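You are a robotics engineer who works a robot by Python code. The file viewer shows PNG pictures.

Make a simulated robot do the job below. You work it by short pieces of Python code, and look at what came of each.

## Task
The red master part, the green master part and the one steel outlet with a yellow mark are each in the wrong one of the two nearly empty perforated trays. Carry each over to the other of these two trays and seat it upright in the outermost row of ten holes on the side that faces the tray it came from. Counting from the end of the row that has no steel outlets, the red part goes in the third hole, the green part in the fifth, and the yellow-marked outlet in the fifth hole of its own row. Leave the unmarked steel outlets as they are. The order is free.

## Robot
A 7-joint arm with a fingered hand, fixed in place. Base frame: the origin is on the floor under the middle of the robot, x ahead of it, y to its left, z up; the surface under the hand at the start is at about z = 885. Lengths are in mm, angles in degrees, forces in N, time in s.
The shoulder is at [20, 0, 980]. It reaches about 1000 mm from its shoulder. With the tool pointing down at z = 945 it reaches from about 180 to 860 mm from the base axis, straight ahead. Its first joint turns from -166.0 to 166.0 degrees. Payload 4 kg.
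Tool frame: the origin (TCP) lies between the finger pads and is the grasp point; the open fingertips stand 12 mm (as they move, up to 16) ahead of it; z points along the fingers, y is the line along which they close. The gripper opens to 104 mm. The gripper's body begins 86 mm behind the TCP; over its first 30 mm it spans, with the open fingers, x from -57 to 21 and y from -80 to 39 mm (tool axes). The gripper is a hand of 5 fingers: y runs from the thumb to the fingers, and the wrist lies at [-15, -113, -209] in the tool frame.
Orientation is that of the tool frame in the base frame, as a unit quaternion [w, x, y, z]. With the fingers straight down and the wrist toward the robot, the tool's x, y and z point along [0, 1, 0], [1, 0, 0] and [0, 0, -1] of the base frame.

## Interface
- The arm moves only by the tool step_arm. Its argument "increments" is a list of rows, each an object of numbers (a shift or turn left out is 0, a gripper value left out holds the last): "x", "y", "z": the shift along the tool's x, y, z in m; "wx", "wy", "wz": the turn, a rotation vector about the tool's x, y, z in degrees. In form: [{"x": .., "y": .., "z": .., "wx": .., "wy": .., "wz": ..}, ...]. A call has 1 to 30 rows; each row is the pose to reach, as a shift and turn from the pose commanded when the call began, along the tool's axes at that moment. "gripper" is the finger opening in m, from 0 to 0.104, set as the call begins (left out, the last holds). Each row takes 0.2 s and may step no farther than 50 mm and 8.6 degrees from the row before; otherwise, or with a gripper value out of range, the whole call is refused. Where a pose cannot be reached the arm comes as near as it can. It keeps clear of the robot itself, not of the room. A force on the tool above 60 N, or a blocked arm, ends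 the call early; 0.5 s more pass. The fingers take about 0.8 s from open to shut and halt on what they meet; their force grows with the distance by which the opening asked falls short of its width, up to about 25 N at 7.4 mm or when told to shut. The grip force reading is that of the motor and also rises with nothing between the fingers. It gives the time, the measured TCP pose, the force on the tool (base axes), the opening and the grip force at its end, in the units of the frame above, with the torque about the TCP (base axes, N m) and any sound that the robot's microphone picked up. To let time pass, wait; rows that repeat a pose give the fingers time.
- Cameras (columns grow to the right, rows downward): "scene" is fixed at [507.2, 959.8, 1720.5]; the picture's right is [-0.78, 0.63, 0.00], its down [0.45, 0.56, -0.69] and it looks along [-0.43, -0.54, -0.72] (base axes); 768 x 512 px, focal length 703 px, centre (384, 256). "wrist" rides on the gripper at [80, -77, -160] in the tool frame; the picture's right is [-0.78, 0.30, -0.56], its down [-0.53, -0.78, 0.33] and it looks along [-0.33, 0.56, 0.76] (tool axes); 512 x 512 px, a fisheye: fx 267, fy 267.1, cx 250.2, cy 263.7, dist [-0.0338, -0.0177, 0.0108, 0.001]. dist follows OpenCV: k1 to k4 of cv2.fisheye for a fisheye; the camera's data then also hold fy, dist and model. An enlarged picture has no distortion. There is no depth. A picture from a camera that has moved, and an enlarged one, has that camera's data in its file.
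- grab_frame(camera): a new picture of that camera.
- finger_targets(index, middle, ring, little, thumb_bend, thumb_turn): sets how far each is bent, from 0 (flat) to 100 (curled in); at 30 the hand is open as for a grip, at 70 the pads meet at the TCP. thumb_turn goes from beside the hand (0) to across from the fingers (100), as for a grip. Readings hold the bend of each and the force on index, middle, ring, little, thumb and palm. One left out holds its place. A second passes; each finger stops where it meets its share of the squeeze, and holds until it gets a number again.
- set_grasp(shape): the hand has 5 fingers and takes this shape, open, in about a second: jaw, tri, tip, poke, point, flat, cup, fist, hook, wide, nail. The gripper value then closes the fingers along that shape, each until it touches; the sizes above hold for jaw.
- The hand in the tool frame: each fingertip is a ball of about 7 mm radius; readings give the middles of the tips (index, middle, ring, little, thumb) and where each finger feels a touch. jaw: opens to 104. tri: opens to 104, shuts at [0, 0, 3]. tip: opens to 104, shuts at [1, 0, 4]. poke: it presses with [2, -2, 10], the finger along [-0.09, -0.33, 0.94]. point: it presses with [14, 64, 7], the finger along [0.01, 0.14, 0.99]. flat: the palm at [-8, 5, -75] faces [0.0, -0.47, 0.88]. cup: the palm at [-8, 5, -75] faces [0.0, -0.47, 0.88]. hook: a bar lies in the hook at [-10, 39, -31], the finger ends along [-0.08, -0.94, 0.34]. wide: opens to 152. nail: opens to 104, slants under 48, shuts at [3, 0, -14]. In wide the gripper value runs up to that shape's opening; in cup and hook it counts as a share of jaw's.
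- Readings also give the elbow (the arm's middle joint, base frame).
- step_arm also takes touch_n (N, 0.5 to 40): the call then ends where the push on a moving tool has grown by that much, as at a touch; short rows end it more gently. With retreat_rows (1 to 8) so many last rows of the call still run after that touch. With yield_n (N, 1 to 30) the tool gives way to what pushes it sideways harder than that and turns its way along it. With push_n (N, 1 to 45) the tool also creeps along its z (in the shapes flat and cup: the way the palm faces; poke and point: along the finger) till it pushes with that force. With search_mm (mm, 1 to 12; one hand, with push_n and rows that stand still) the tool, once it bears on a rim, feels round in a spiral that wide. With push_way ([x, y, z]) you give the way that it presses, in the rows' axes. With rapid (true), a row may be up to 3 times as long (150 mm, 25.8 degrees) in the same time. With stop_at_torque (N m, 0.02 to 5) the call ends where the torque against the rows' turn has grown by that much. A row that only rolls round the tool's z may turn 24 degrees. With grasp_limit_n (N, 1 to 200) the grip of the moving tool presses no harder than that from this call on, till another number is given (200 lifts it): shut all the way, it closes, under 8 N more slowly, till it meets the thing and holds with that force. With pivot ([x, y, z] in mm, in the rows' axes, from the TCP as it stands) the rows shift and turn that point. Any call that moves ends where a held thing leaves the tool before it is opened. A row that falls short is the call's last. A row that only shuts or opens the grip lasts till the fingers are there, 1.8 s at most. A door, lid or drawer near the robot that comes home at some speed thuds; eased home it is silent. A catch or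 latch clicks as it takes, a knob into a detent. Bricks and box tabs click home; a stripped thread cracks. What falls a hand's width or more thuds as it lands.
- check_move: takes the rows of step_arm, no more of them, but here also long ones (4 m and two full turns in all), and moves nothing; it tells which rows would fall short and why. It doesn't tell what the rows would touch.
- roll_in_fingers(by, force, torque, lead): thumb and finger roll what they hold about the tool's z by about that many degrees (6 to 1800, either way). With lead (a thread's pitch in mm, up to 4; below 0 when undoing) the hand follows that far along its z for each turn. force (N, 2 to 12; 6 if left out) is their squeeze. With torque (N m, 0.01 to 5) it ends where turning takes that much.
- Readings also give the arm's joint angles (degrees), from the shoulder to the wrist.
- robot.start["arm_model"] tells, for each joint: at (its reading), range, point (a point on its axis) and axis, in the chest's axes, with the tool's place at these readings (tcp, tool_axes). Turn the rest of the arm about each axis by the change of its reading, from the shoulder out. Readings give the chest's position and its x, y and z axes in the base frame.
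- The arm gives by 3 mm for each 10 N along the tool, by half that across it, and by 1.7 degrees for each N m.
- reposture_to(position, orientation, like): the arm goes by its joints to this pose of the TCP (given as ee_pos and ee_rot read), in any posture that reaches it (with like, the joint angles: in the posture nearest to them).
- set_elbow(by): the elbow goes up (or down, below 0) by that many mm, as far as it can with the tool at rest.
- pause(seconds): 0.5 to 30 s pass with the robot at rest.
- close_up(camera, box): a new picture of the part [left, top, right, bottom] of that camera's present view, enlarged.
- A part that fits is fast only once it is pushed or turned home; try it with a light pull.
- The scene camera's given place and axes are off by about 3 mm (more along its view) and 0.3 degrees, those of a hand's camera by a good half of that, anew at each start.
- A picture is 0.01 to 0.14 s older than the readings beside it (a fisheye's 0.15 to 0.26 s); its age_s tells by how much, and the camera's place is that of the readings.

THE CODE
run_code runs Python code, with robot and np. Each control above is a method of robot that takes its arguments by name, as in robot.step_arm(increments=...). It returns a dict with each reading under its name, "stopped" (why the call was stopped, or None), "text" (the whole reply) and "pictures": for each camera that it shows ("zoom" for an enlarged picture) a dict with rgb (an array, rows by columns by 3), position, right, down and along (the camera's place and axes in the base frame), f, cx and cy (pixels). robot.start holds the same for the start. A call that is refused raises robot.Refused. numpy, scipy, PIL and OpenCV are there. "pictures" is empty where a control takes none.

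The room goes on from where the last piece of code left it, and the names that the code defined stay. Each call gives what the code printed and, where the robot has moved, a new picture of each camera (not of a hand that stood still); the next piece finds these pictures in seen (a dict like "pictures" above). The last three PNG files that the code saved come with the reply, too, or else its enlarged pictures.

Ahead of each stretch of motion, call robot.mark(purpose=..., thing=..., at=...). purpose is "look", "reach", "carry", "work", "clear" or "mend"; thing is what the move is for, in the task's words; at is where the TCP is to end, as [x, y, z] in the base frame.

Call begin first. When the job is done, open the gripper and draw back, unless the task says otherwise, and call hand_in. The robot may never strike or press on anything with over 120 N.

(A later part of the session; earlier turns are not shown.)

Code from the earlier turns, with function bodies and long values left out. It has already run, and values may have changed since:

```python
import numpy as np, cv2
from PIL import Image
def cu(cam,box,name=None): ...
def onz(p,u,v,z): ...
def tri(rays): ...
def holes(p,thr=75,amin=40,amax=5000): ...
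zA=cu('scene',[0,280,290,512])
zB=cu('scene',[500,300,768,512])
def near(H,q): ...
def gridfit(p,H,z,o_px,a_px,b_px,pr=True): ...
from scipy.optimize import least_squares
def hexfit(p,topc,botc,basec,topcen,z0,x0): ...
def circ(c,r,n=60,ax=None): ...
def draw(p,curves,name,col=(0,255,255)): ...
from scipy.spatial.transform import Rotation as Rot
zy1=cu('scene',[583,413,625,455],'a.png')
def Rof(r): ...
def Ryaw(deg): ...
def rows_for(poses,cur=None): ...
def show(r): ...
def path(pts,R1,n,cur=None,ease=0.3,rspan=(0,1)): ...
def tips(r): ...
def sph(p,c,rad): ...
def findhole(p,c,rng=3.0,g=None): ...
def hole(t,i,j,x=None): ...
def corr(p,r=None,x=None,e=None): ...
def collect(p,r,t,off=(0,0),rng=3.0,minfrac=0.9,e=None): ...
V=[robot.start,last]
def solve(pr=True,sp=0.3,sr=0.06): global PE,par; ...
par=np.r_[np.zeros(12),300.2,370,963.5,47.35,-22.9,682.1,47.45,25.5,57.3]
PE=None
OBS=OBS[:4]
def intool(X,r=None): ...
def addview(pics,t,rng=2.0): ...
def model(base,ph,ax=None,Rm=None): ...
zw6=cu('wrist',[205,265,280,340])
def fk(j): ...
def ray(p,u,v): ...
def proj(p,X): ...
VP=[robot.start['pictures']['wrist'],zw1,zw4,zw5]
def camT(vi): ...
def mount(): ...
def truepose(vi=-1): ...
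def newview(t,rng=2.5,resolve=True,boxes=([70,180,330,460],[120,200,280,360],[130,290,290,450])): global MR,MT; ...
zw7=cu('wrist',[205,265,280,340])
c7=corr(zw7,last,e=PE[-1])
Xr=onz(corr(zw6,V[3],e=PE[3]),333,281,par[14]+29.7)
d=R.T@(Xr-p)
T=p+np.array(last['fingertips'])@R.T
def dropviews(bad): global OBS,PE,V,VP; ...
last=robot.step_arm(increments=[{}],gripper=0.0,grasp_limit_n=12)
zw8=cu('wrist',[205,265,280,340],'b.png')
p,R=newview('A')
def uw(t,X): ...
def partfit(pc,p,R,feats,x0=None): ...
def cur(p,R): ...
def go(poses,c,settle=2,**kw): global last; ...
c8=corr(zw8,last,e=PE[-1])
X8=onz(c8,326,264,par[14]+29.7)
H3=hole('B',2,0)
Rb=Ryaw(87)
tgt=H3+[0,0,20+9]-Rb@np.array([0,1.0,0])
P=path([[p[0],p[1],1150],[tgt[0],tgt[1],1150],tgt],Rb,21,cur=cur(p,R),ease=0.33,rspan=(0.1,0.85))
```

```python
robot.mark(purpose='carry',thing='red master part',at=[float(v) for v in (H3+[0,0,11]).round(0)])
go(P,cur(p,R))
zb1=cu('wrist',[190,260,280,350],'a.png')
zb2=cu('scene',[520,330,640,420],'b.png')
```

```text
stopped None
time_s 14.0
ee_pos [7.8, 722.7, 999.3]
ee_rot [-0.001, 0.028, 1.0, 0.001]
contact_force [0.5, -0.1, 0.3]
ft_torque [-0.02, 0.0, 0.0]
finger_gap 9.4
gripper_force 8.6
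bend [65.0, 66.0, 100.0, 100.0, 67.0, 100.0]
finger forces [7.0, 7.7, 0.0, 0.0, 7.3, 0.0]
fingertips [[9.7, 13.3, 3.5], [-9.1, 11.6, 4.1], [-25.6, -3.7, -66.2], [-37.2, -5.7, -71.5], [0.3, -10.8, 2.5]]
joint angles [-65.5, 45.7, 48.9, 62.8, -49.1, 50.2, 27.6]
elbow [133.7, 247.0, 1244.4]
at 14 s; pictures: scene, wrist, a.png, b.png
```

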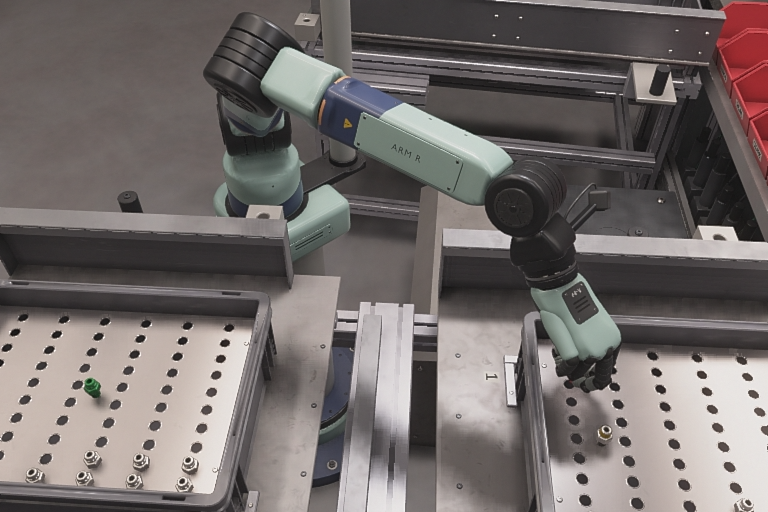

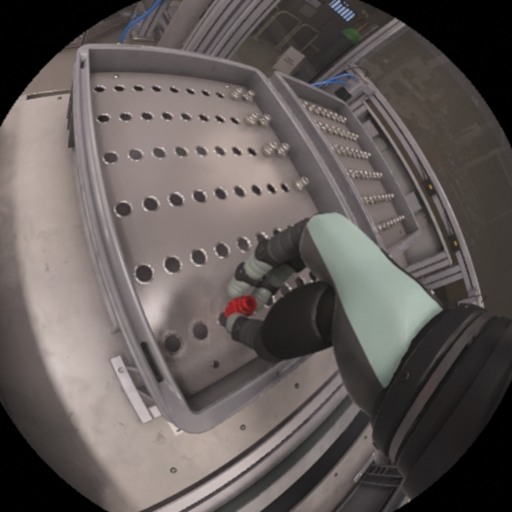

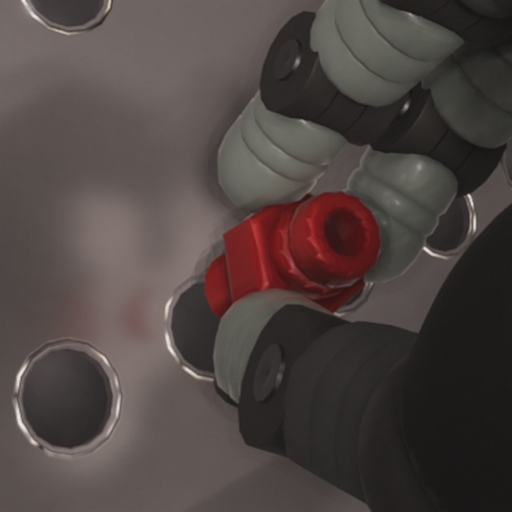

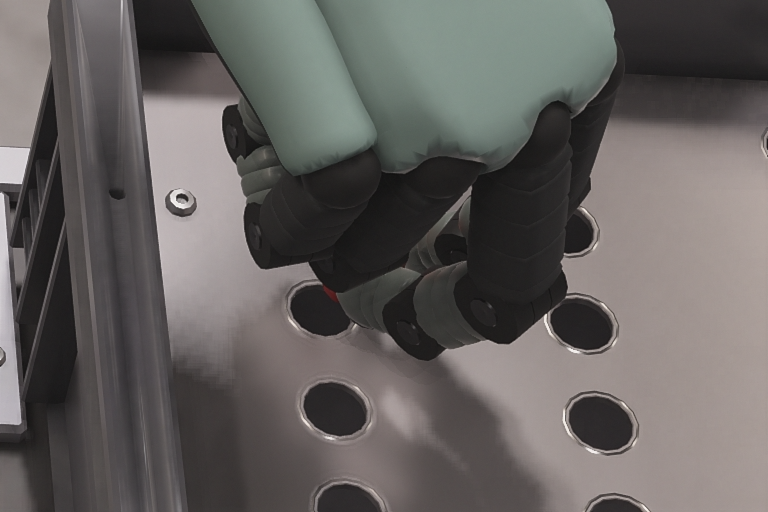

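```python
p,R=newview('B',rng=4,boxes=([70,180,330,460],[110,170,280,340],[130,260,290,420],[80,70,300,260]))
print(par.round(2))
def big(p_,box,k=3,gam=0.7):
    l,t,r_,b=box;im=p_['rgb'][t:b,l:r_];im=cv2.resize(im,None,fx=k,fy=k,interpolation=cv2.INTER_CUBIC)
    im=np.clip((im/255.)**gam*270,0,255).astype(np.uint8)
    return dict(p_,rgb=im,f=p_['f']*k,cx=(p_['cx']-l)*k,cy=(p_['cy']-t)*k)
def partzoom(k=2): return big(cu('wrist',[215,283,267,335]),(0,0,512,512),k)
zp=partzoom();Image.fromarray(zp['rgb']).save('a.png')
zs=cu('scene',[555,365,600,395],'b.png')
print(last['text'])
```

```text
14 [ 2.88 -0.85] [0.16 0.15]
14 [ 2.92 -0.68] [0.12 0.21]
2 [ 3.01 -0.88] [0.04 0.03]
37 [ 2.77 -0.42] [0.23 0.34]
true tool [  7.42 722.77 998.62] axis [-0.0011  0.0007 -1.    ] yaw 86.86 plate 968.07 pe [-0.43  0.09 -0.2  -0.04 -0.03 -0.02]
[ -1.19   0.19  -1.14  -0.18   0.15  -0.39  -0.75   0.1   -0.23   0.08  -0.07   0.05 294.07 372.38 968.07  47.01 -25.45 685.22  47.02  25.4   57.01]
time_s: 14.0
ee_pos: [7.8, 722.7, 999.3]
ee_rot: [-0.001, 0.028, 1.0, 0.001]
contact_force: [0.5, -0.1, 0.3]
mean force: [-0.17, 0.23, 0.06]
ft_torque: [-0.02, 0.0, 0.0]
finger_gap: 9.4
gripper_force: 8.6
shape: tri
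bend: [65.0, 66.0, 100.0, 100.0, 67.0, 100.0]
finger forces: [7.0, 7.7, 0.0, 0.0, 7.3, 0.0]
fingertips: [[9.7, 13.3, 3.5], [-9.1, 11.6, 4.1], [-25.6, -3.7, -66.2], [-37.2, -5.7, -71.5], [0.3, -10.8, 2.5]]
touch: [[5.8, 11.2, 3.8], [-5.2, 9.7, 4.0], -, -, [0.3, -5.4, 2.3]]
joint angles: [-65.5, 45.7, 48.9, 62.8, -49.1, 50.2, 27.6]
elbow: [133.7, 247.0, 1244.4]
joints allow a turn about the tool's z of: [90.0, -80.0]
chest position: [0.3, -0.1, 979.1]
chest axes: [[1.0, 0.0, 0.0], [0.0, 1.0, 0.0], [0.0, 0.0, 1.0]]
at 14 s; pictures: a.png, b.png
```

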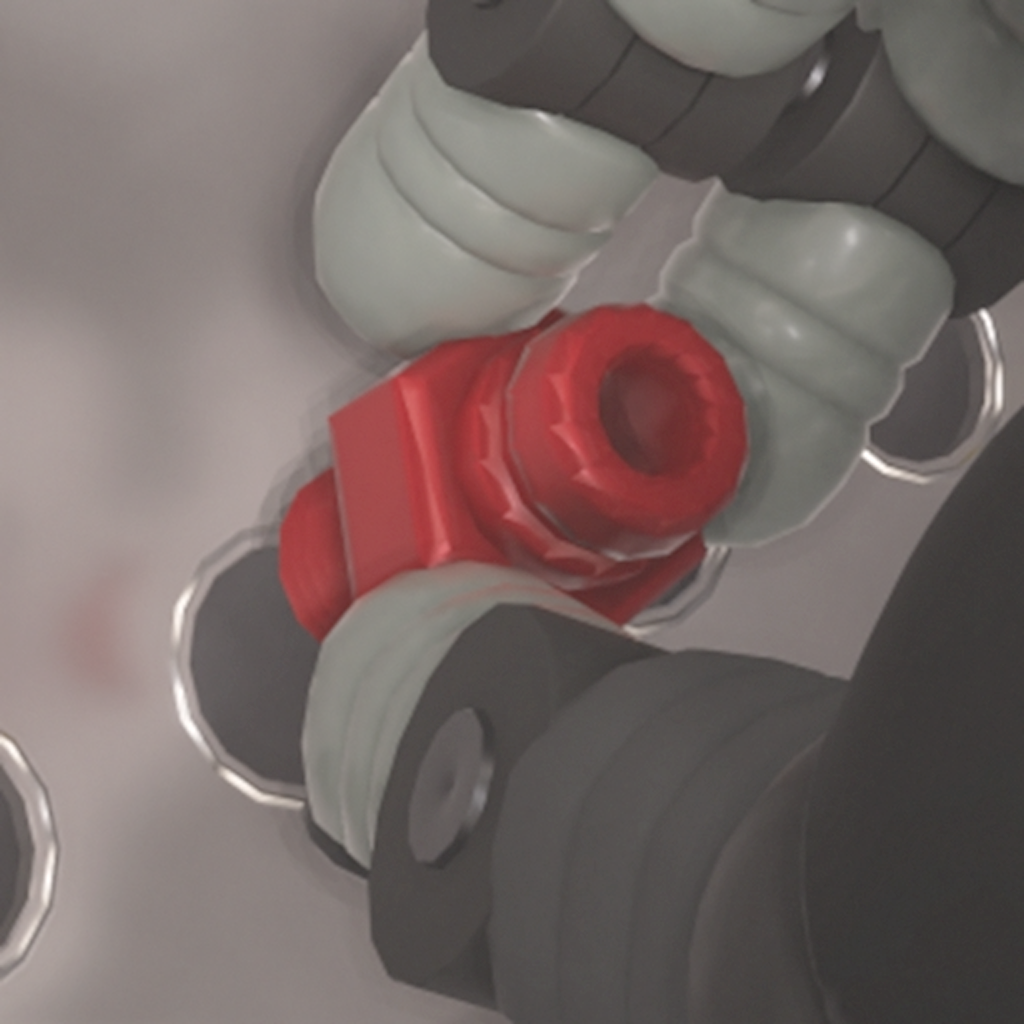

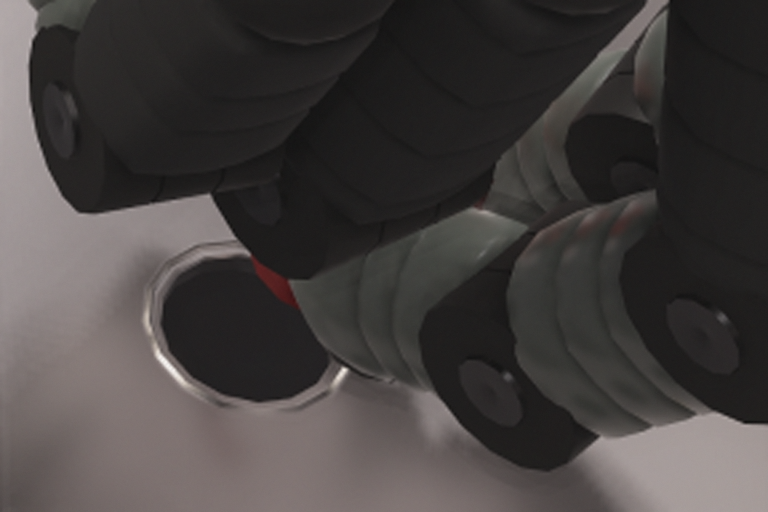

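```python
def hexpt(k,h,ph=0,Rr=9.82): return np.array([Rr*np.cos(ph+k*np.pi/3),Rr*np.sin(ph+k*np.pi/3),h])
F=np.diag([1,-1,-1.])   # part axes (z up) in the tool frame
def partT(x,p,R):
    Q=R@Rot.from_rotvec(x[3:6],degrees=True).as_matrix()@F
    return p+R@x[:3]-Q@np.array([0,0,16.3]),Q
def partfit(p,R,pts,arcs,x0=(0,1.5,3.5,0,0,0.),zsd=0.7):
    x0=np.array(x0,float)
    def f(x):
        b,Q=partT(x,p,R);r=[]
        for pc,m,px in pts:
            s=np.dot(b-pc['position'],pc['along'])/pc['f']
            r+=list((proj(pc,b+Q@m)[0]-px)*s/0.2)
        for pc,(h,rad),pxs in arcs:
            s=np.dot(b-pc['position'],pc['along'])/pc['f']
            C=proj(pc,b+circ([0,0,h],rad,120)@Q.T).astype(np.float32)
            r+=[cv2.pointPolygonTest(C,(float(u),float(v)),True)*s/0.2 for u,v in pxs]
        return np.r_[r,(x[:3]-x0[:3])/[2,2,zsd],(x[3:]-x0[3:])/15]
    s=least_squares(f,x0,diff_step=None,x_scale=[1,1,1,5,5,5],jac=lambda x:np.array([(f(x+d)-f(x-d))/0.1 for d in np.eye(6)*0.05]).T)
    return s.x,s.fun
cp=corr(zp,last,e=PE[-1]);csn=corr(zs)
# corners: k=0 on tool +x, k=1 toward the thumb (tool -y), k=-1 toward the fingers
pts=[(cp,hexpt(0,12.6),(354,598)),(cp,hexpt(-1,12.6),(330,418))]
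for k in range(6): print(k,proj(cp,partT(np.array([0,1.5,3.5,0,0,0]),p,R)[0]+partT(np.array([0,1.5,3.5,0,0,0]),p,R)[1]@hexpt(k,19.8)).round())
pts=[(cp,hexpt(1,12.6),(354,598)),(cp,hexpt(0,12.6),(330,418)),(cp,hexpt(0,19.3),(398,378)),(cp,hexpt(1,19.3),(422,562)),(cp,hexpt(-1,19.3),(558,308)),(cp,np.array([0,0,29.5]),(657,410))]
arcs=[(cp,(0.8,5.7),[(287,515),(280,560),(290,600),(315,637)]),(cp,(28.2,6.2),[(690,322),(730,370),(747,430)]),(csn,(0.8,5.7),[(253,264),(270,291),(295,307)])]
x,res=partfit(p,R,pts,arcs);print(x.round(2),res.round(1))
b,Q=partT(x,p,R);H3=hole('B',2,0);print('stem end rel hole',b-H3,'axis',Q[:,2],'tool',R.T@(b-p))
draw(cp,model(b,0,Rm=Q)+[circ(H3,6.75),circ(H3,7.8)],'a.png');draw(csn,model(b,0,Rm=Q)+[circ(H3,6.75)],'b.png')
```

```text
0 [[419. 422.]]
1 [[441. 620.]]
2 [[597. 712.]]
3 [[721. 607.]]
4 [[696. 419.]]
5 [[549. 326.]]
[ 1.13  2.93  3.78  4.16 -2.68  5.52] [-0.8  0.2  2.4 -1.6  1.4 -1.7 -1.2  0.1 -5.5 -3.2  1.9  2.3 -2.1 -1.   0.2  1.5 -1.5 -0.3  1.3  1.4 -0.3 -0.6  0.6  0.7  0.4  0.3 -0.2  0.4]
stem end rel hole [-2.12854317  2.11715334 10.53464355] axis [-0.03780771  0.07623008  0.9963732 ] tool [ 0.43189898  1.70899795 20.02145148]
at 14 s; pictures: a.png, b.png
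```

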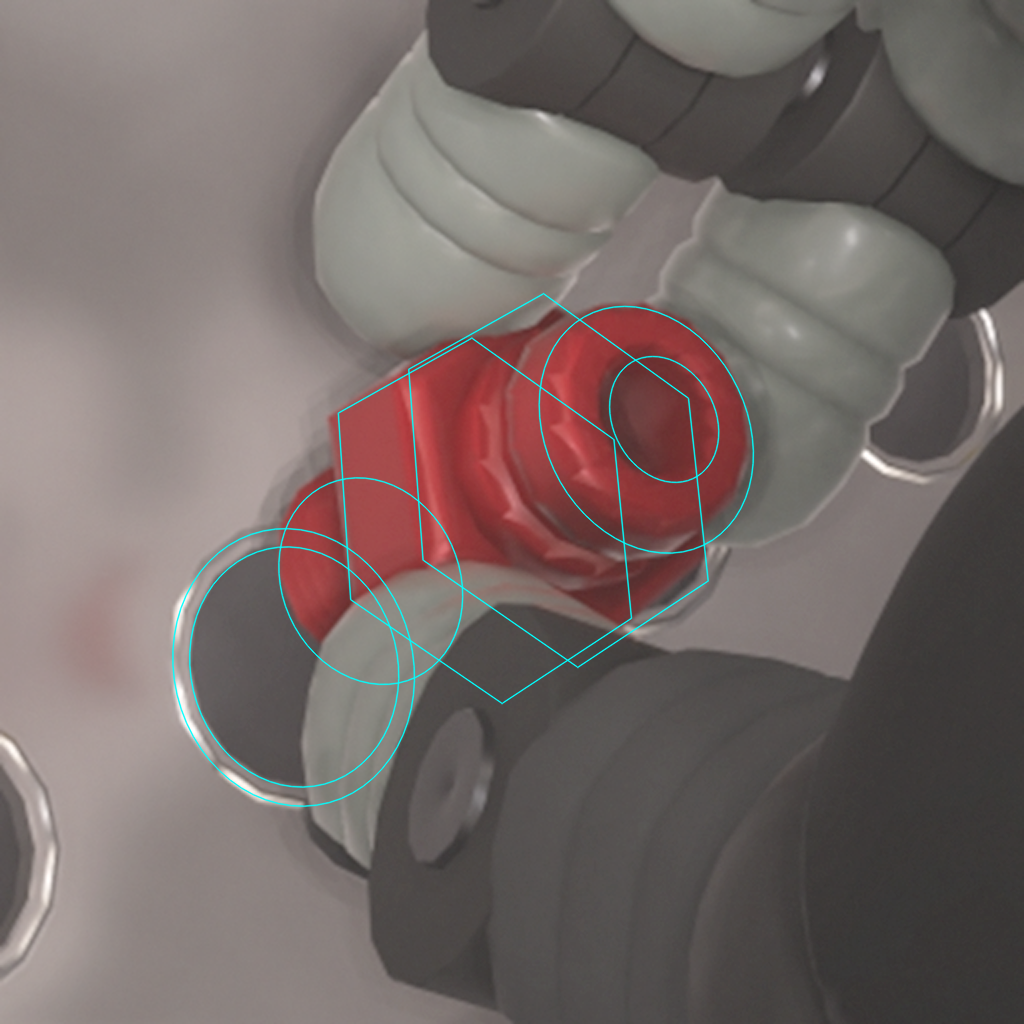

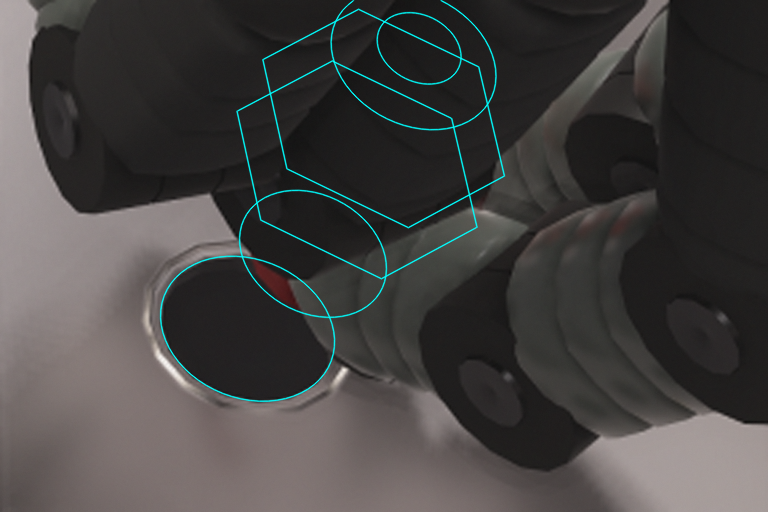

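```python
def upright(p,R,b,Q,target,frac=1.0):
    "tool pose that puts the stem end b at target with the part upright"
    ax=np.cross(Q[:,2],[0,0,1.]);D=Rot.from_rotvec(ax*frac).as_matrix()
    return np.array(target)+D@(p-b),D@R
poses=[upright(p,R,b,Q,b+(H3+[0,0,1.5]-b)*np.array([s1,s1,s2]),s1) for s1,s2 in((.3,.2),(.7,.5),(1,.8),(1,1))]
go(poses,cur(p,R),settle=2)
p,R=newview('B',boxes=([70,180,330,460],[110,170,280,340],[130,260,290,420],[80,70,300,260]))
zp=partzoom();cp=corr(zp,last,e=PE[-1]);zs=cu('scene',[555,365,600,395]);csn=corr(zs)
b,Q=partT(x,p,R);H3=hole('B',2,0);print('stem end rel hole',b-H3,'axis',Q[:,2])
draw(cp,model(b,0,Rm=Q)+[circ(H3,6.75)],'a.png');draw(csn,model(b,0,Rm=Q)+[circ(H3,6.75)],'b.png')
```

```text
stopped None
time_s 15.3
ee_pos [11.7, 719.2, 988.8]
ee_rot [-0.02, 0.027, 0.999, 0.039]
contact_force [-0.1, 0.8, -0.2]
ft_torque [0.02, 0.0, -0.01]
finger_gap 9.4
gripper_force 8.3
bend [65.0, 66.0, 100.0, 100.0, 67.0, 100.0]
finger forces [7.1, 7.6, 0.1, 0.0, 7.5, 0.1]
fingertips [[9.7, 13.3, 3.5], [-9.1, 11.6, 4.1], [-25.6, -3.7, -66.2], [-37.2, -5.7, -71.5], [0.3, -10.8, 2.5]]
joint angles [-62.3, 43.7, 48.6, 69.6, -49.9, 41.5, 31.1]
elbow [145.3, 230.9, 1257.3]
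14 [1.   0.58] [0.25 0.21]
14 [0.96 0.72] [0.24 0.29]
2 [1.01 0.27] [0.02 0.02]
37 [0.79 1.19] [0.35 0.45]
true tool [ 11.31 718.96 988.97] axis [-0.0364  0.0755 -0.9965] yaw 86.8 plate 968.29 pe [-0.41  0.07 -0.64 -0.01 -0.04  0.06]
stem end rel hole [ 0.77891491 -0.14735177  0.87942991] axis [-0.00256174  0.0014203   0.99999571]
at 15 s; pictures: scene, wrist, a.png, b.png
```

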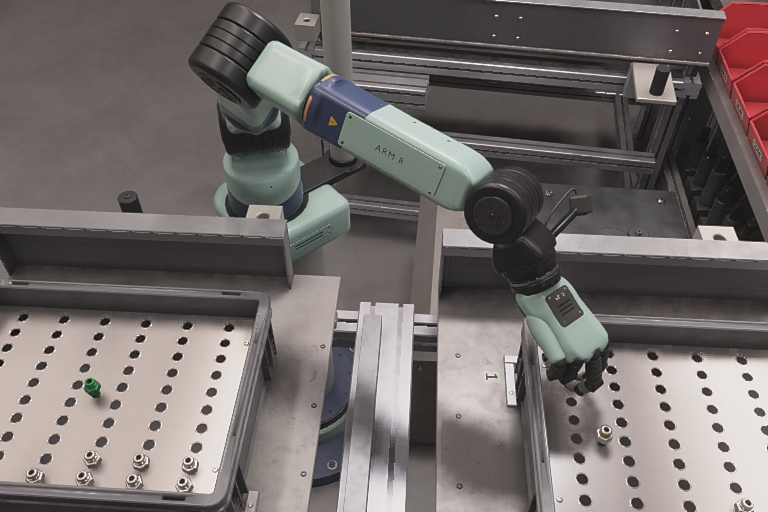

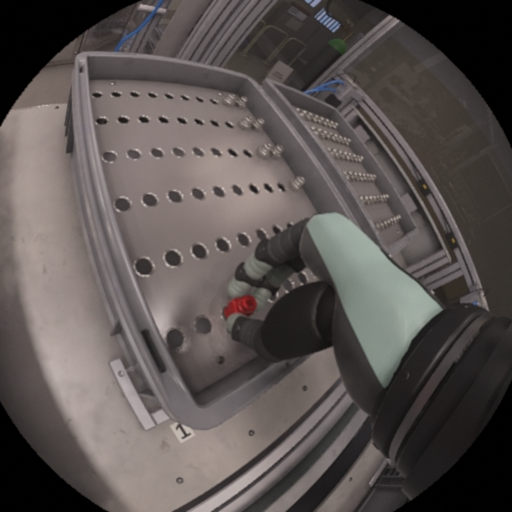

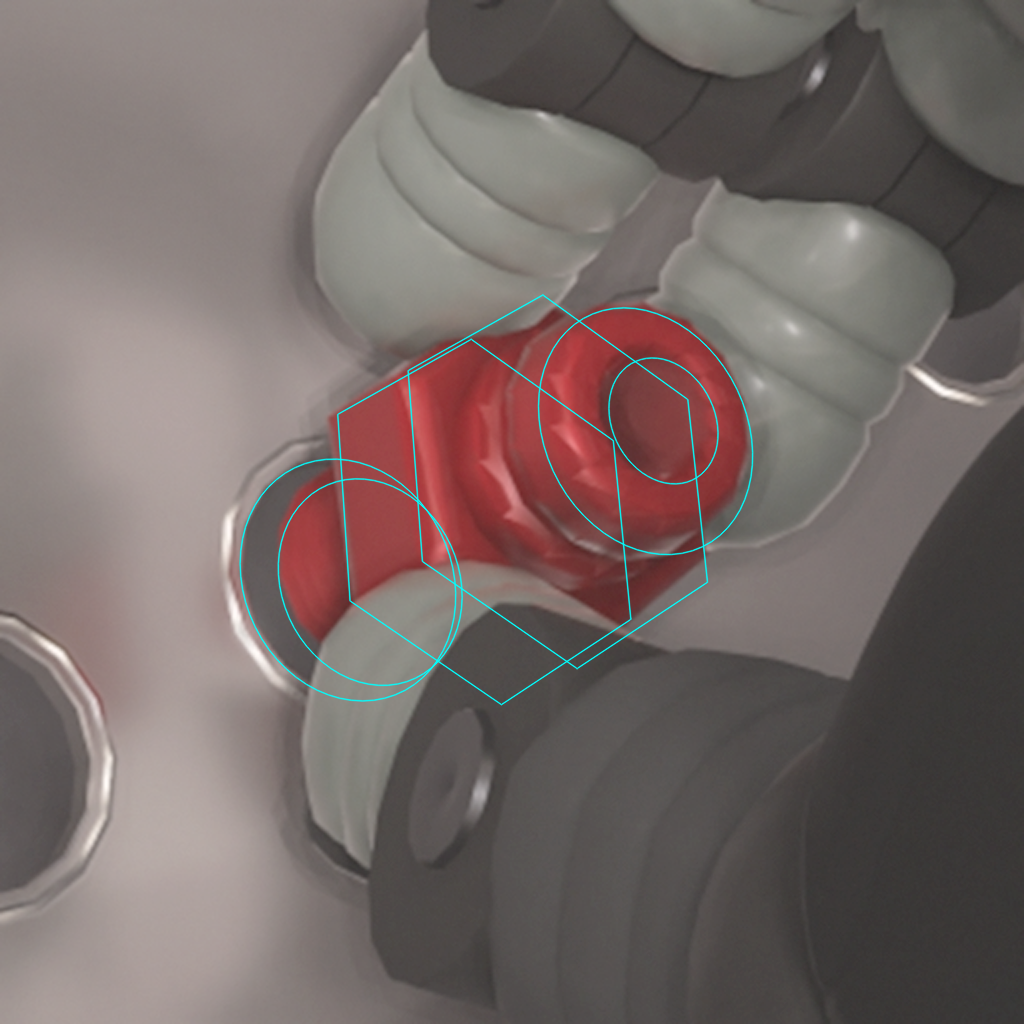

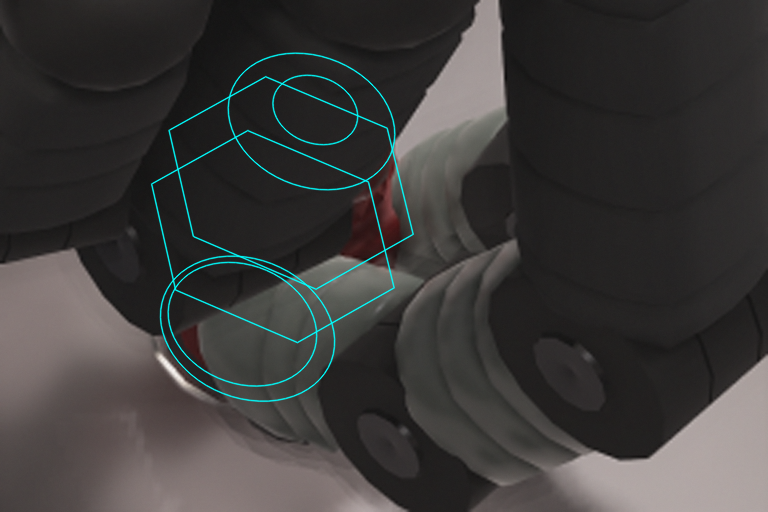

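```python
dxy=(H3-b)*[1,1,0]
poses=[(p+dxy*s-np.array([0,0,dz]),R) for s,dz in((0.8,0.3),(1,1.2),(1,2.6),(1,4.2),(1,6),(1,7.3),(1,8))]
go(poses,cur(p,R),settle=1,touch_n=3); print(last['text'][:400])
p,R=newview('B',boxes=([70,180,330,460],[110,170,280,340],[130,260,290,420],[80,70,300,260]))
zp=partzoom();cp=corr(zp,last,e=PE[-1])
b,Q=partT(x,p,R);H3=hole('B',2,0);print('stem end rel hole',b-H3,'axis',Q[:,2])
print('tips above plate',(p+np.array(last['fingertips'])@R.T)[:,2]-par[14])
draw(cp,model(b,0,Rm=Q)+[circ(H3,6.75)],'a.png');zs=cu('scene',[520,330,640,420],'b.png')
```

```text
stopped None
time_s 17.1
ee_pos [10.7, 718.4, 981.1]
ee_rot [-0.02, 0.027, 0.999, 0.039]
contact_force [0.0, 0.0, 0.2]
ft_torque [-0.02, 0.01, 0.0]
finger_gap 9.5
gripper_force 8.2
bend [65.0, 67.0, 100.0, 100.0, 67.0, 100.0]
finger forces [9.2, 9.1, 0.0, 0.0, 7.5, 0.0]
fingertips [[9.2, 12.3, 4.6], [-8.7, 11.2, 3.6], [-25.6, -3.7, -66.2], [-37.2, -5.7, -71.5], [0.3, -10.8, 2.5]]
joint angles [-62.4, 43.9, 48.0, 70.3, -50.3, 40.5, 31.8]
elbow [144.3, 236.9, 1252.0]
time_s: 17.1
ee_pos: [10.7, 718.4, 981.1]
ee_rot: [-0.02, 0.027, 0.999, 0.039]
contact_force: [0.0, 0.0, 0.2]
ft_torque: [-0.02, 0.01, 0.0]
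finger_gap: 9.5
gripper_force: 8.2
shape: tri
bend: [65.0, 67.0, 100.0, 100.0, 67.0, 100.0]
finger forces: [9.2, 9.1, 0.0, 0.0, 7.5, 0.0]
fingertips: [[9.2, 12.3, 4.6], [-8.7, 11.2, 3.6], [-25.6, -3.7, -66.2], [-37.2, -5.7, -71.5], [0.3, -10.8, 2.5]]
touch: [[
17 [-0.3   0.13] [0.11 0.15]
15 [-0.28  0.24] [0.06 0.17]
2 [-0.23  0.12] [0.06 0.02]
38 [-0.38  0.37] [0.19 0.22]
true tool [ 11.31 718.81 981.33] axis [-0.036   0.0759 -0.9965] yaw 86.79 plate 968.29 pe [ 0.18 -0.02 -0.08 -0.05 -0.01 -0.02]
stem end rel hole [ 0.84686646 -0.27830185 -6.76124151] axis [-0.00290854  0.0010087   0.99999526]
tips above plate [ 9.73916444  9.93628274 77.71180088 82.38005407  9.76973957]
at 17 s; pictures: scene, wrist, a.png, b.png
```

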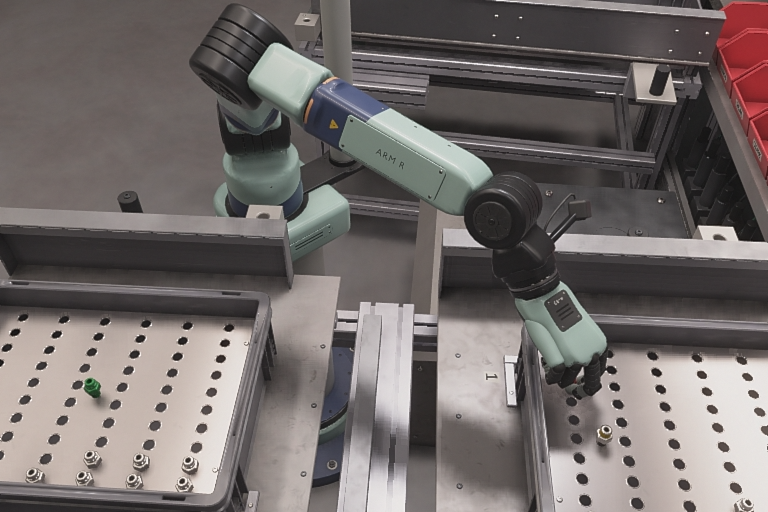

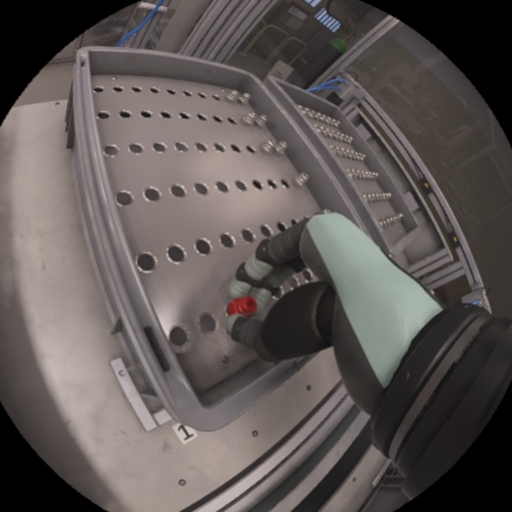

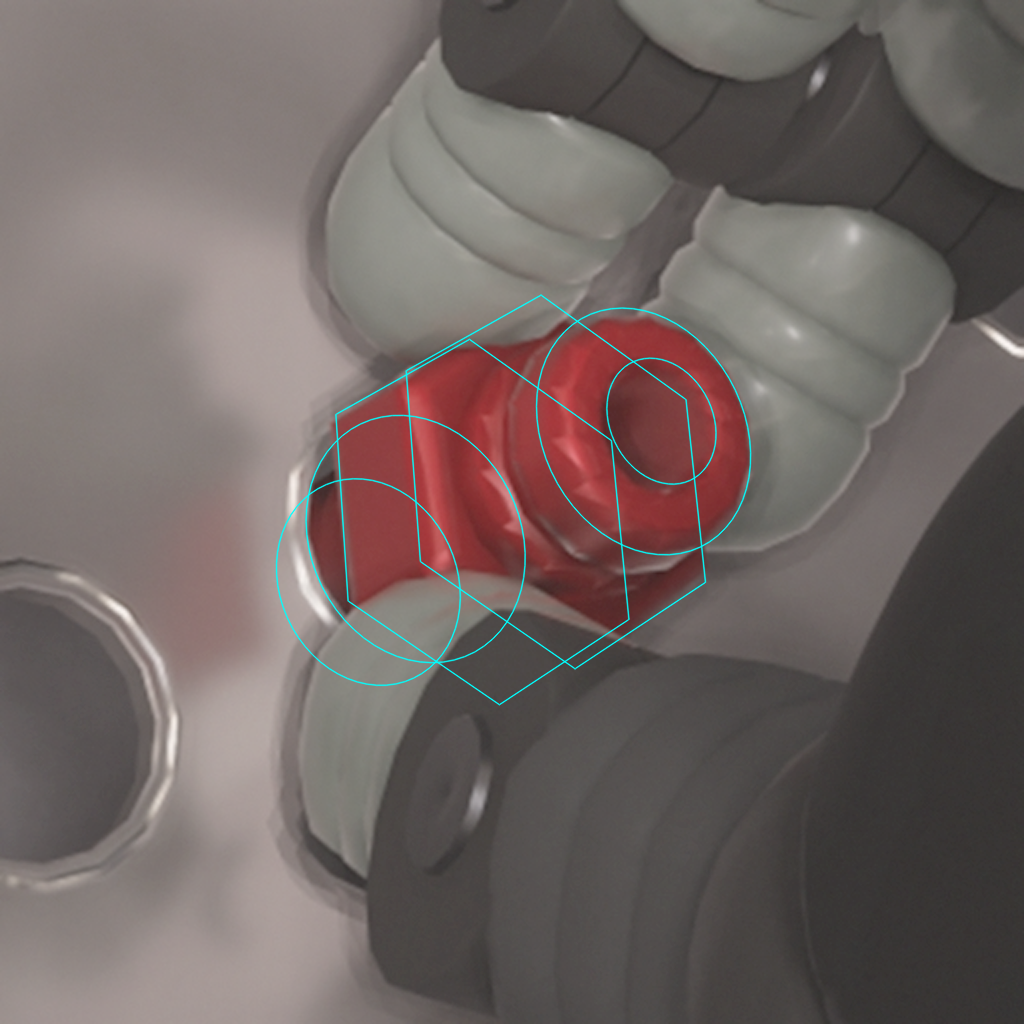

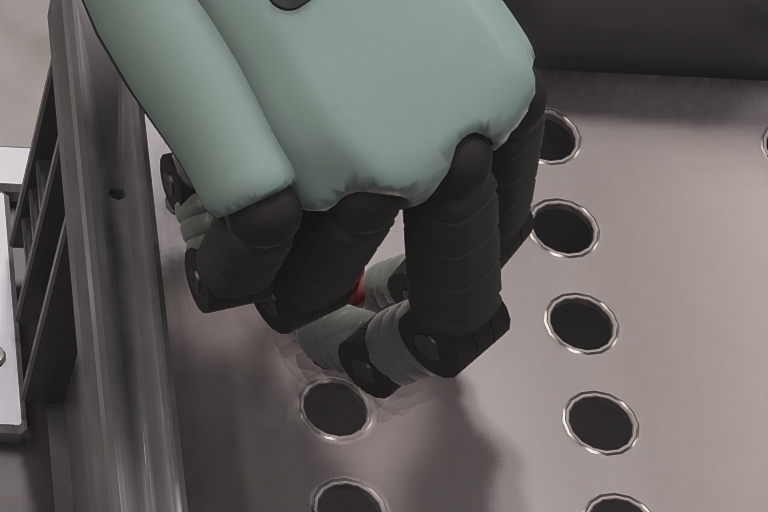

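```python
ZP=par[14]
qy,e=hexfit(corr(zy1),[(298,204),(313,292),(409,343),(489,308)],[(281,247),(294,334),(389,386),(471,352)],(348,358),(414,200),ZP,[40,801,10,-1.5,12,20,30]);print(qy.round(2),np.degrees(qy[3]))
robot.mark(purpose='clear',thing='red master part',at=[float(p[0]),float(p[1]),1010.])
last=robot.step_arm(increments=[{},{}],gripper=0.029); show(last)
zp=partzoom(1);cp=corr(zp,last,e=PE[-1]);draw(cp,model(H3-[0,0,12.5],np.radians(-8)),'a.png')
```

```text
[ 42.72 799.47   9.57  -1.3   11.58  19.63  29.38] -74.2737924215632
stopped None
time_s 18.7
ee_pos [10.5, 718.4, 981.2]
ee_rot [-0.02, 0.027, 0.999, 0.039]
contact_force [0.3, 0.7, -0.6]
ft_torque [0.02, 0.0, 0.0]
finger_gap 29.8
gripper_force 0.0
bend [58.0, 59.0, 96.0, 96.0, 59.0, 100.0]
finger forces [0.0, 0.0, 0.0, 0.0, 0.3, 0.0]
fingertips [[8.0, 22.7, 4.0], [-9.2, 21.0, 4.0], [-24.6, -7.2, -57.0], [-36.0, -7.9, -60.9], [0.0, -22.8, 3.3]]
joint angles [-62.5, 43.9, 48.0, 70.2, -50.3, 40.5, 31.8]
elbow [144.3, 236.9, 1252.0]
at 19 s; pictures: scene, wrist, a.png
```

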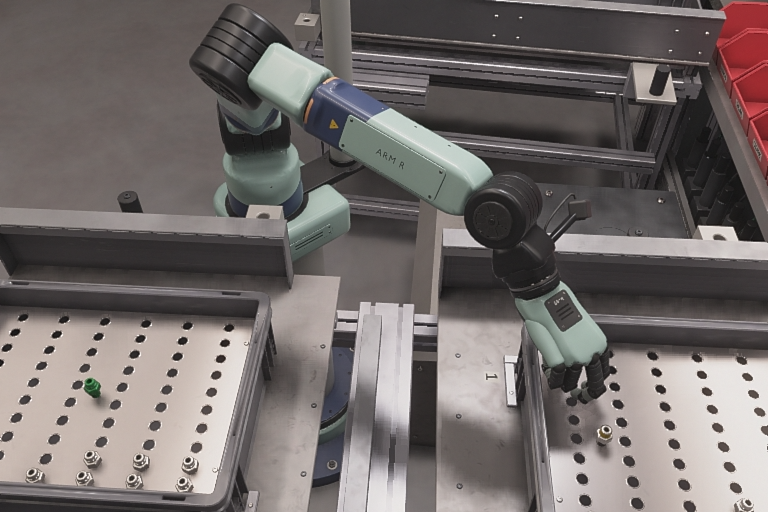

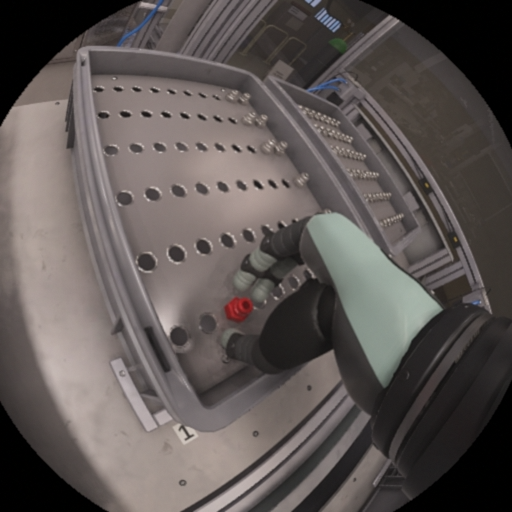

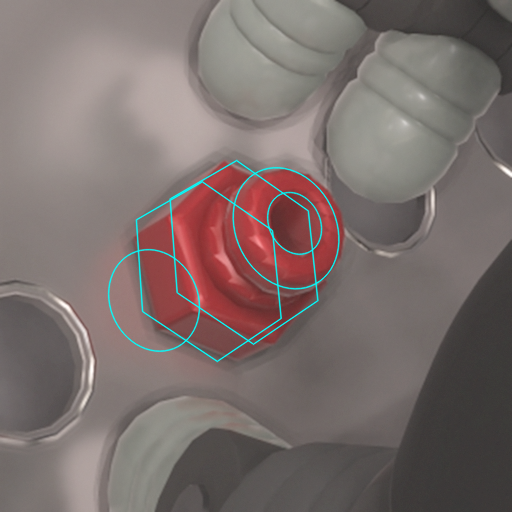

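```python
Ry=Ryaw(76)
gy=np.array([qy[0],qy[1],ZP+19.8])-Ry@np.array([0.2,1.3,0])
robot.mark(purpose='reach',thing='steel outlet with the yellow mark',at=[float(v) for v in gy.round(0)])
tg=gy+[0,0,24]
P=path([[p[0],p[1],1050],[tg[0],tg[1],1060],tg],Ry,9,cur=cur(p,R),ease=0.35,rspan=(0.15,0.9))
print(np.round([q_[0] for q_ in P]))
go(P,cur(p,R),settle=2)
BB=([70,180,330,460],[110,170,280,340],[130,260,290,420],[80,70,300,260])
p,R=newview('B',boxes=BB)
zy2=big(cu('wrist',[195,282,255,342]),(0,0,512,512),2);cy2=corr(zy2,last,e=PE[-1])
draw(cy2,model([qy[0],qy[1],par[14]],qy[3]),'a.png')
```

```text
[[  11.  719.  985.]
 [  12.  720.  996.]
 [  14.  726. 1014.]
 [  20.  741. 1032.]
 [  28.  761. 1041.]
 [  36.  782. 1039.]
 [  41.  795. 1027.]
 [  43.  798. 1016.]
 [  43.  798. 1012.]]
stopped None
time_s 21.1
ee_pos [41.3, 796.9, 1012.0]
ee_rot [-0.002, 0.119, 0.993, 0.003]
contact_force [0.1, -0.1, 0.2]
ft_torque [-0.02, 0.01, -0.02]
finger_gap 29.8
gripper_force 0.1
bend [58.0, 59.0, 95.0, 96.0, 59.0, 100.0]
finger forces [0.1, 0.0, 0.0, 0.1, 0.0, 0.0]
fingertips [[8.0, 22.7, 4.0], [-9.2, 21.0, 4.0], [-24.5, -7.5, -55.1], [-36.0, -7.9, -60.9], [0.0, -22.8, 3.3]]
joint angles [-76.5, 57.2, 43.3, 35.3, -51.3, 61.3, 27.2]
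elbow [93.0, 311.5, 1184.2]
25 [-0.18  0.68] [0.14 0.18]
12 [-0.26  0.72] [0.1  0.12]
5 [-0.29  0.89] [0.14 0.09]
20 [-0.17  0.58] [0.06 0.07]
true tool [  41.19  798.3  1011.72] axis [-0.0027  0.0041 -1.    ] yaw 76.2 plate 967.95 pe [ 0.07 -0.66  0.44 -0.07 -0.   -0.05]
at 21 s; pictures: scene, wrist, a.png
```

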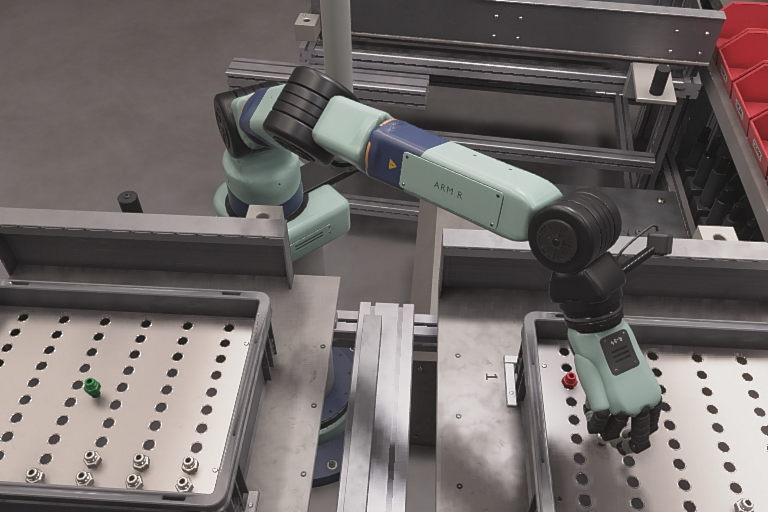

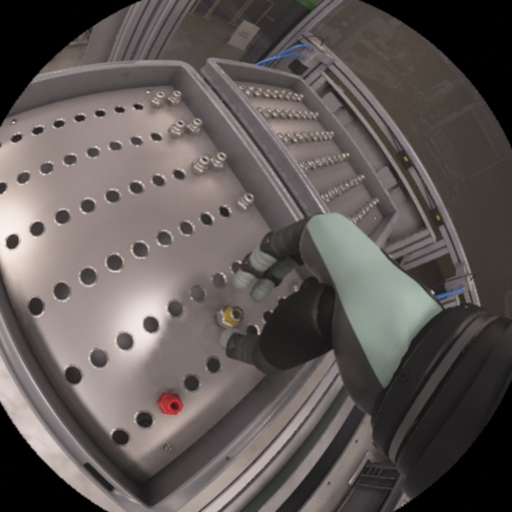

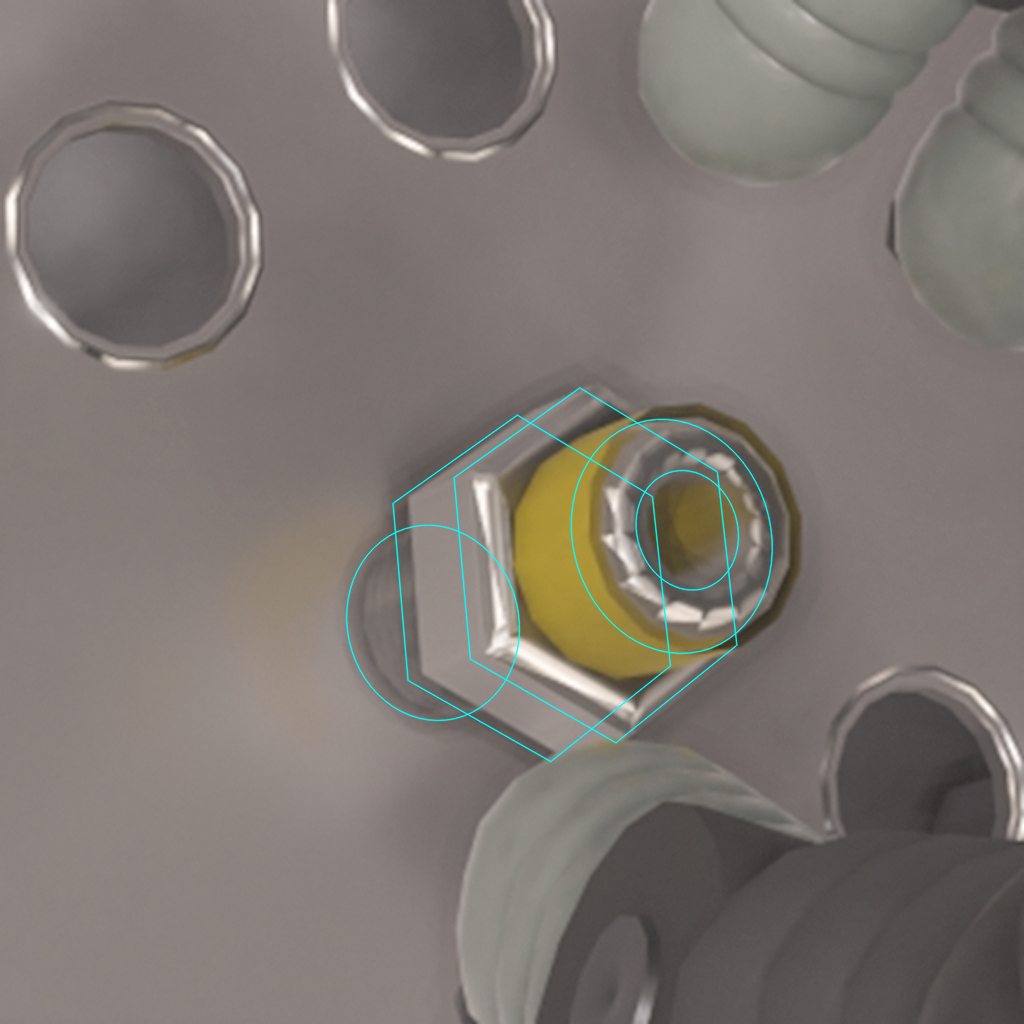

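```python
def standfit(pc,feats,x0):
    def f(x): return np.ravel([proj(pc,np.array([x[0],x[1],par[14]])+(hexpt(k,h,x[2]) if k is not None else np.array([0,0,h])))[0]-px for k,h,px in feats])
    s=least_squares(f,x0);return s.x,s.fun.round(0)
for k in range(6): print(k,proj(cy2,np.array([qy[0],qy[1],par[14]])+hexpt(k,12.6,qy[3])).round())
ks=[int(np.argmin([np.linalg.norm(proj(cy2,np.array([qy[0],qy[1],par[14]])+hexpt(k,12.6,qy[3]))[0]-px) for k in range(6)])) for px in((410,496),(423,674),(555,752))]
sy,res=standfit(cy2,[(ks[0],12.6,(410,496)),(ks[1],12.6,(423,674)),(ks[2],12.6,(558,755)),(None,29.5,(700,525))],[qy[0],qy[1],qy[3]]);print(sy,np.degrees(sy[2]),res)
gy=np.array([sy[0],sy[1],par[14]+20.0])-Ry@np.array([0.0,2.0,0])
go(path([[gy[0],gy[1],1003],gy],Ry,4,cur=cur(p,R)),cur(p,R),settle=2)
p,R=newview('B',boxes=BB)
zy3=partzoom(2);cy3=corr(zy3,last,e=PE[-1])
draw(cy3,model([sy[0],sy[1],par[14]],sy[2]),'a.png')
print('part in tool',R.T@(np.array([sy[0],sy[1],par[14]+16.3])-p))
```

```text
0 [[551. 761.]]
1 [[671. 665.]]
2 [[653. 496.]]
3 [[518. 414.]]
4 [[393. 502.]]
5 [[408. 680.]]
[ 43.52314939 799.89367104  -1.3179088 ] -75.51061203129203 [-1. -0. -3. -2.  3.  2.  1.  1.]
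stopped None
time_s 22.4
ee_pos [44.3, 797.2, 986.7]
ee_rot [-0.001, 0.123, 0.992, 0.002]
contact_force [-0.2, -0.3, 0.4]
ft_torque [0.02, 0.0, 0.03]
finger_gap 29.8
gripper_force 0.0
bend [58.0, 59.0, 95.0, 96.0, 59.0, 100.0]
finger forces [0.0, 0.0, 0.1, 0.0, 0.1, 0.0]
fingertips [[8.0, 22.7, 4.0], [-9.2, 21.0, 4.0], [-24.5, -7.5, -55.1], [-36.0, -7.9, -60.9], [0.0, -22.8, 3.3]]
joint angles [-75.4, 57.2, 42.3, 39.0, -51.7, 58.2, 29.5]
elbow [99.3, 310.0, 1186.2]
19 [ 1.19 -1.52] [0.12 0.18]
8 [ 1.16 -1.49] [0.07 0.15]
3 [ 1.23 -1.26] [0.06 0.02]
21 [ 1.32 -1.74] [0.1  0.12]
true tool [ 44.08 797.6  987.86] axis [-0.0016  0.0033 -1.    ] yaw 75.73 plate 968.33 pe [-1.02  0.99  0.29  0.03  0.02 -0.02]
part in tool [1.10134541 2.07347977 3.23972007]
at 22 s; pictures: scene, wrist, a.png
```

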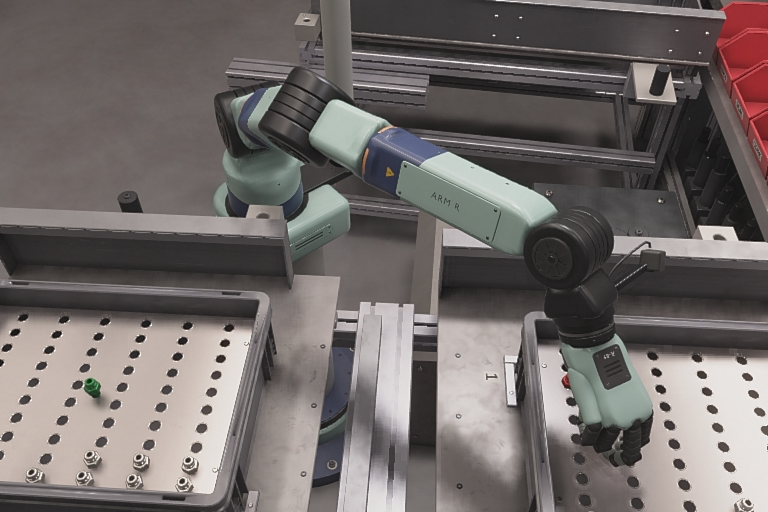

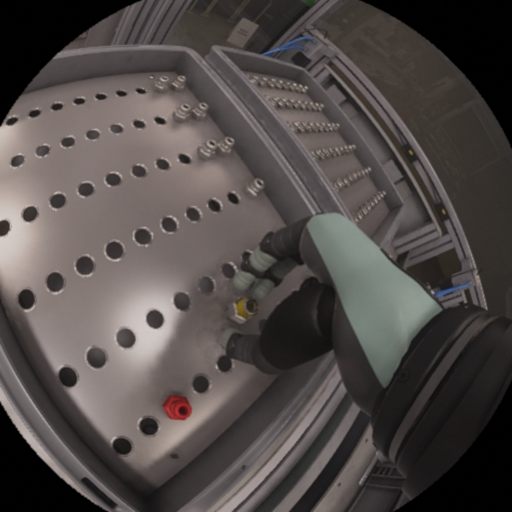

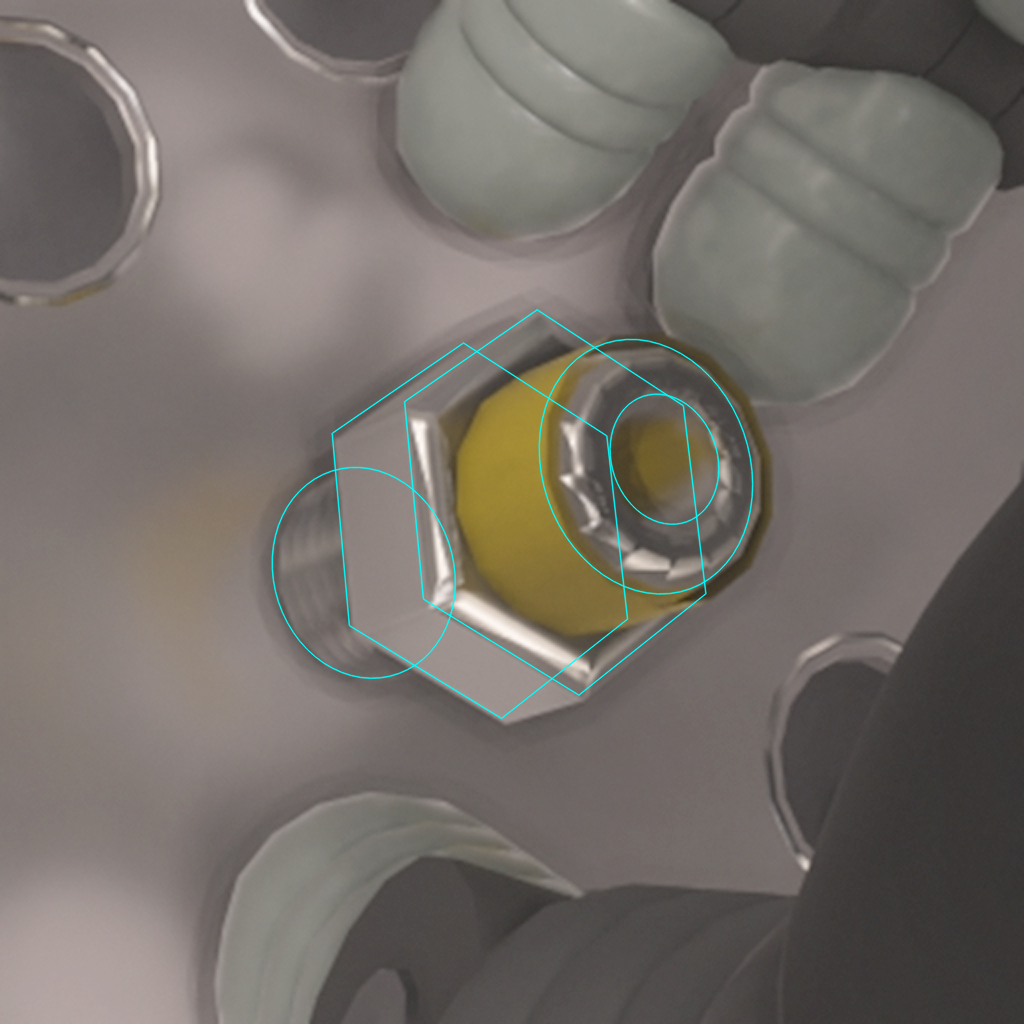

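```python
last=robot.step_arm(increments=[{}],gripper=0.0,grasp_limit_n=12); show(last); print([l for l in last['text'].split('\n') if 'touch' in l])
zy4=partzoom(2);cy4=corr(zy4,V[-1],e=PE[-1])
draw(cy4,model([sy[0],sy[1],par[14]],sy[2]),'a.png')
```

```text
stopped None
time_s 24.2
ee_pos [44.1, 797.2, 986.9]
ee_rot [-0.001, 0.123, 0.992, 0.002]
contact_force [0.0, 0.5, 0.4]
ft_torque [0.0, 0.01, 0.01]
finger_gap 9.8
gripper_force 9.9
bend [69.0, 66.0, 100.0, 100.0, 66.0, 100.0]
finger forces [3.7, 5.4, 0.0, 0.1, 8.4, 0.1]
fingertips [[9.2, 8.5, 4.3], [-9.2, 12.8, 4.2], [-25.4, -7.3, -61.8], [-35.9, -7.7, -68.0], [-0.2, -12.7, 2.2]]
joint angles [-75.5, 57.2, 42.3, 39.0, -51.7, 58.2, 29.5]
elbow [99.3, 310.0, 1186.2]
['touch: [[4.6, 4.4, 4.2], [-7.4, 7.5, 2.9], -, -, [-0.1, -7.5, 2.8]]']
at 24 s; pictures: scene, wrist, a.png
```

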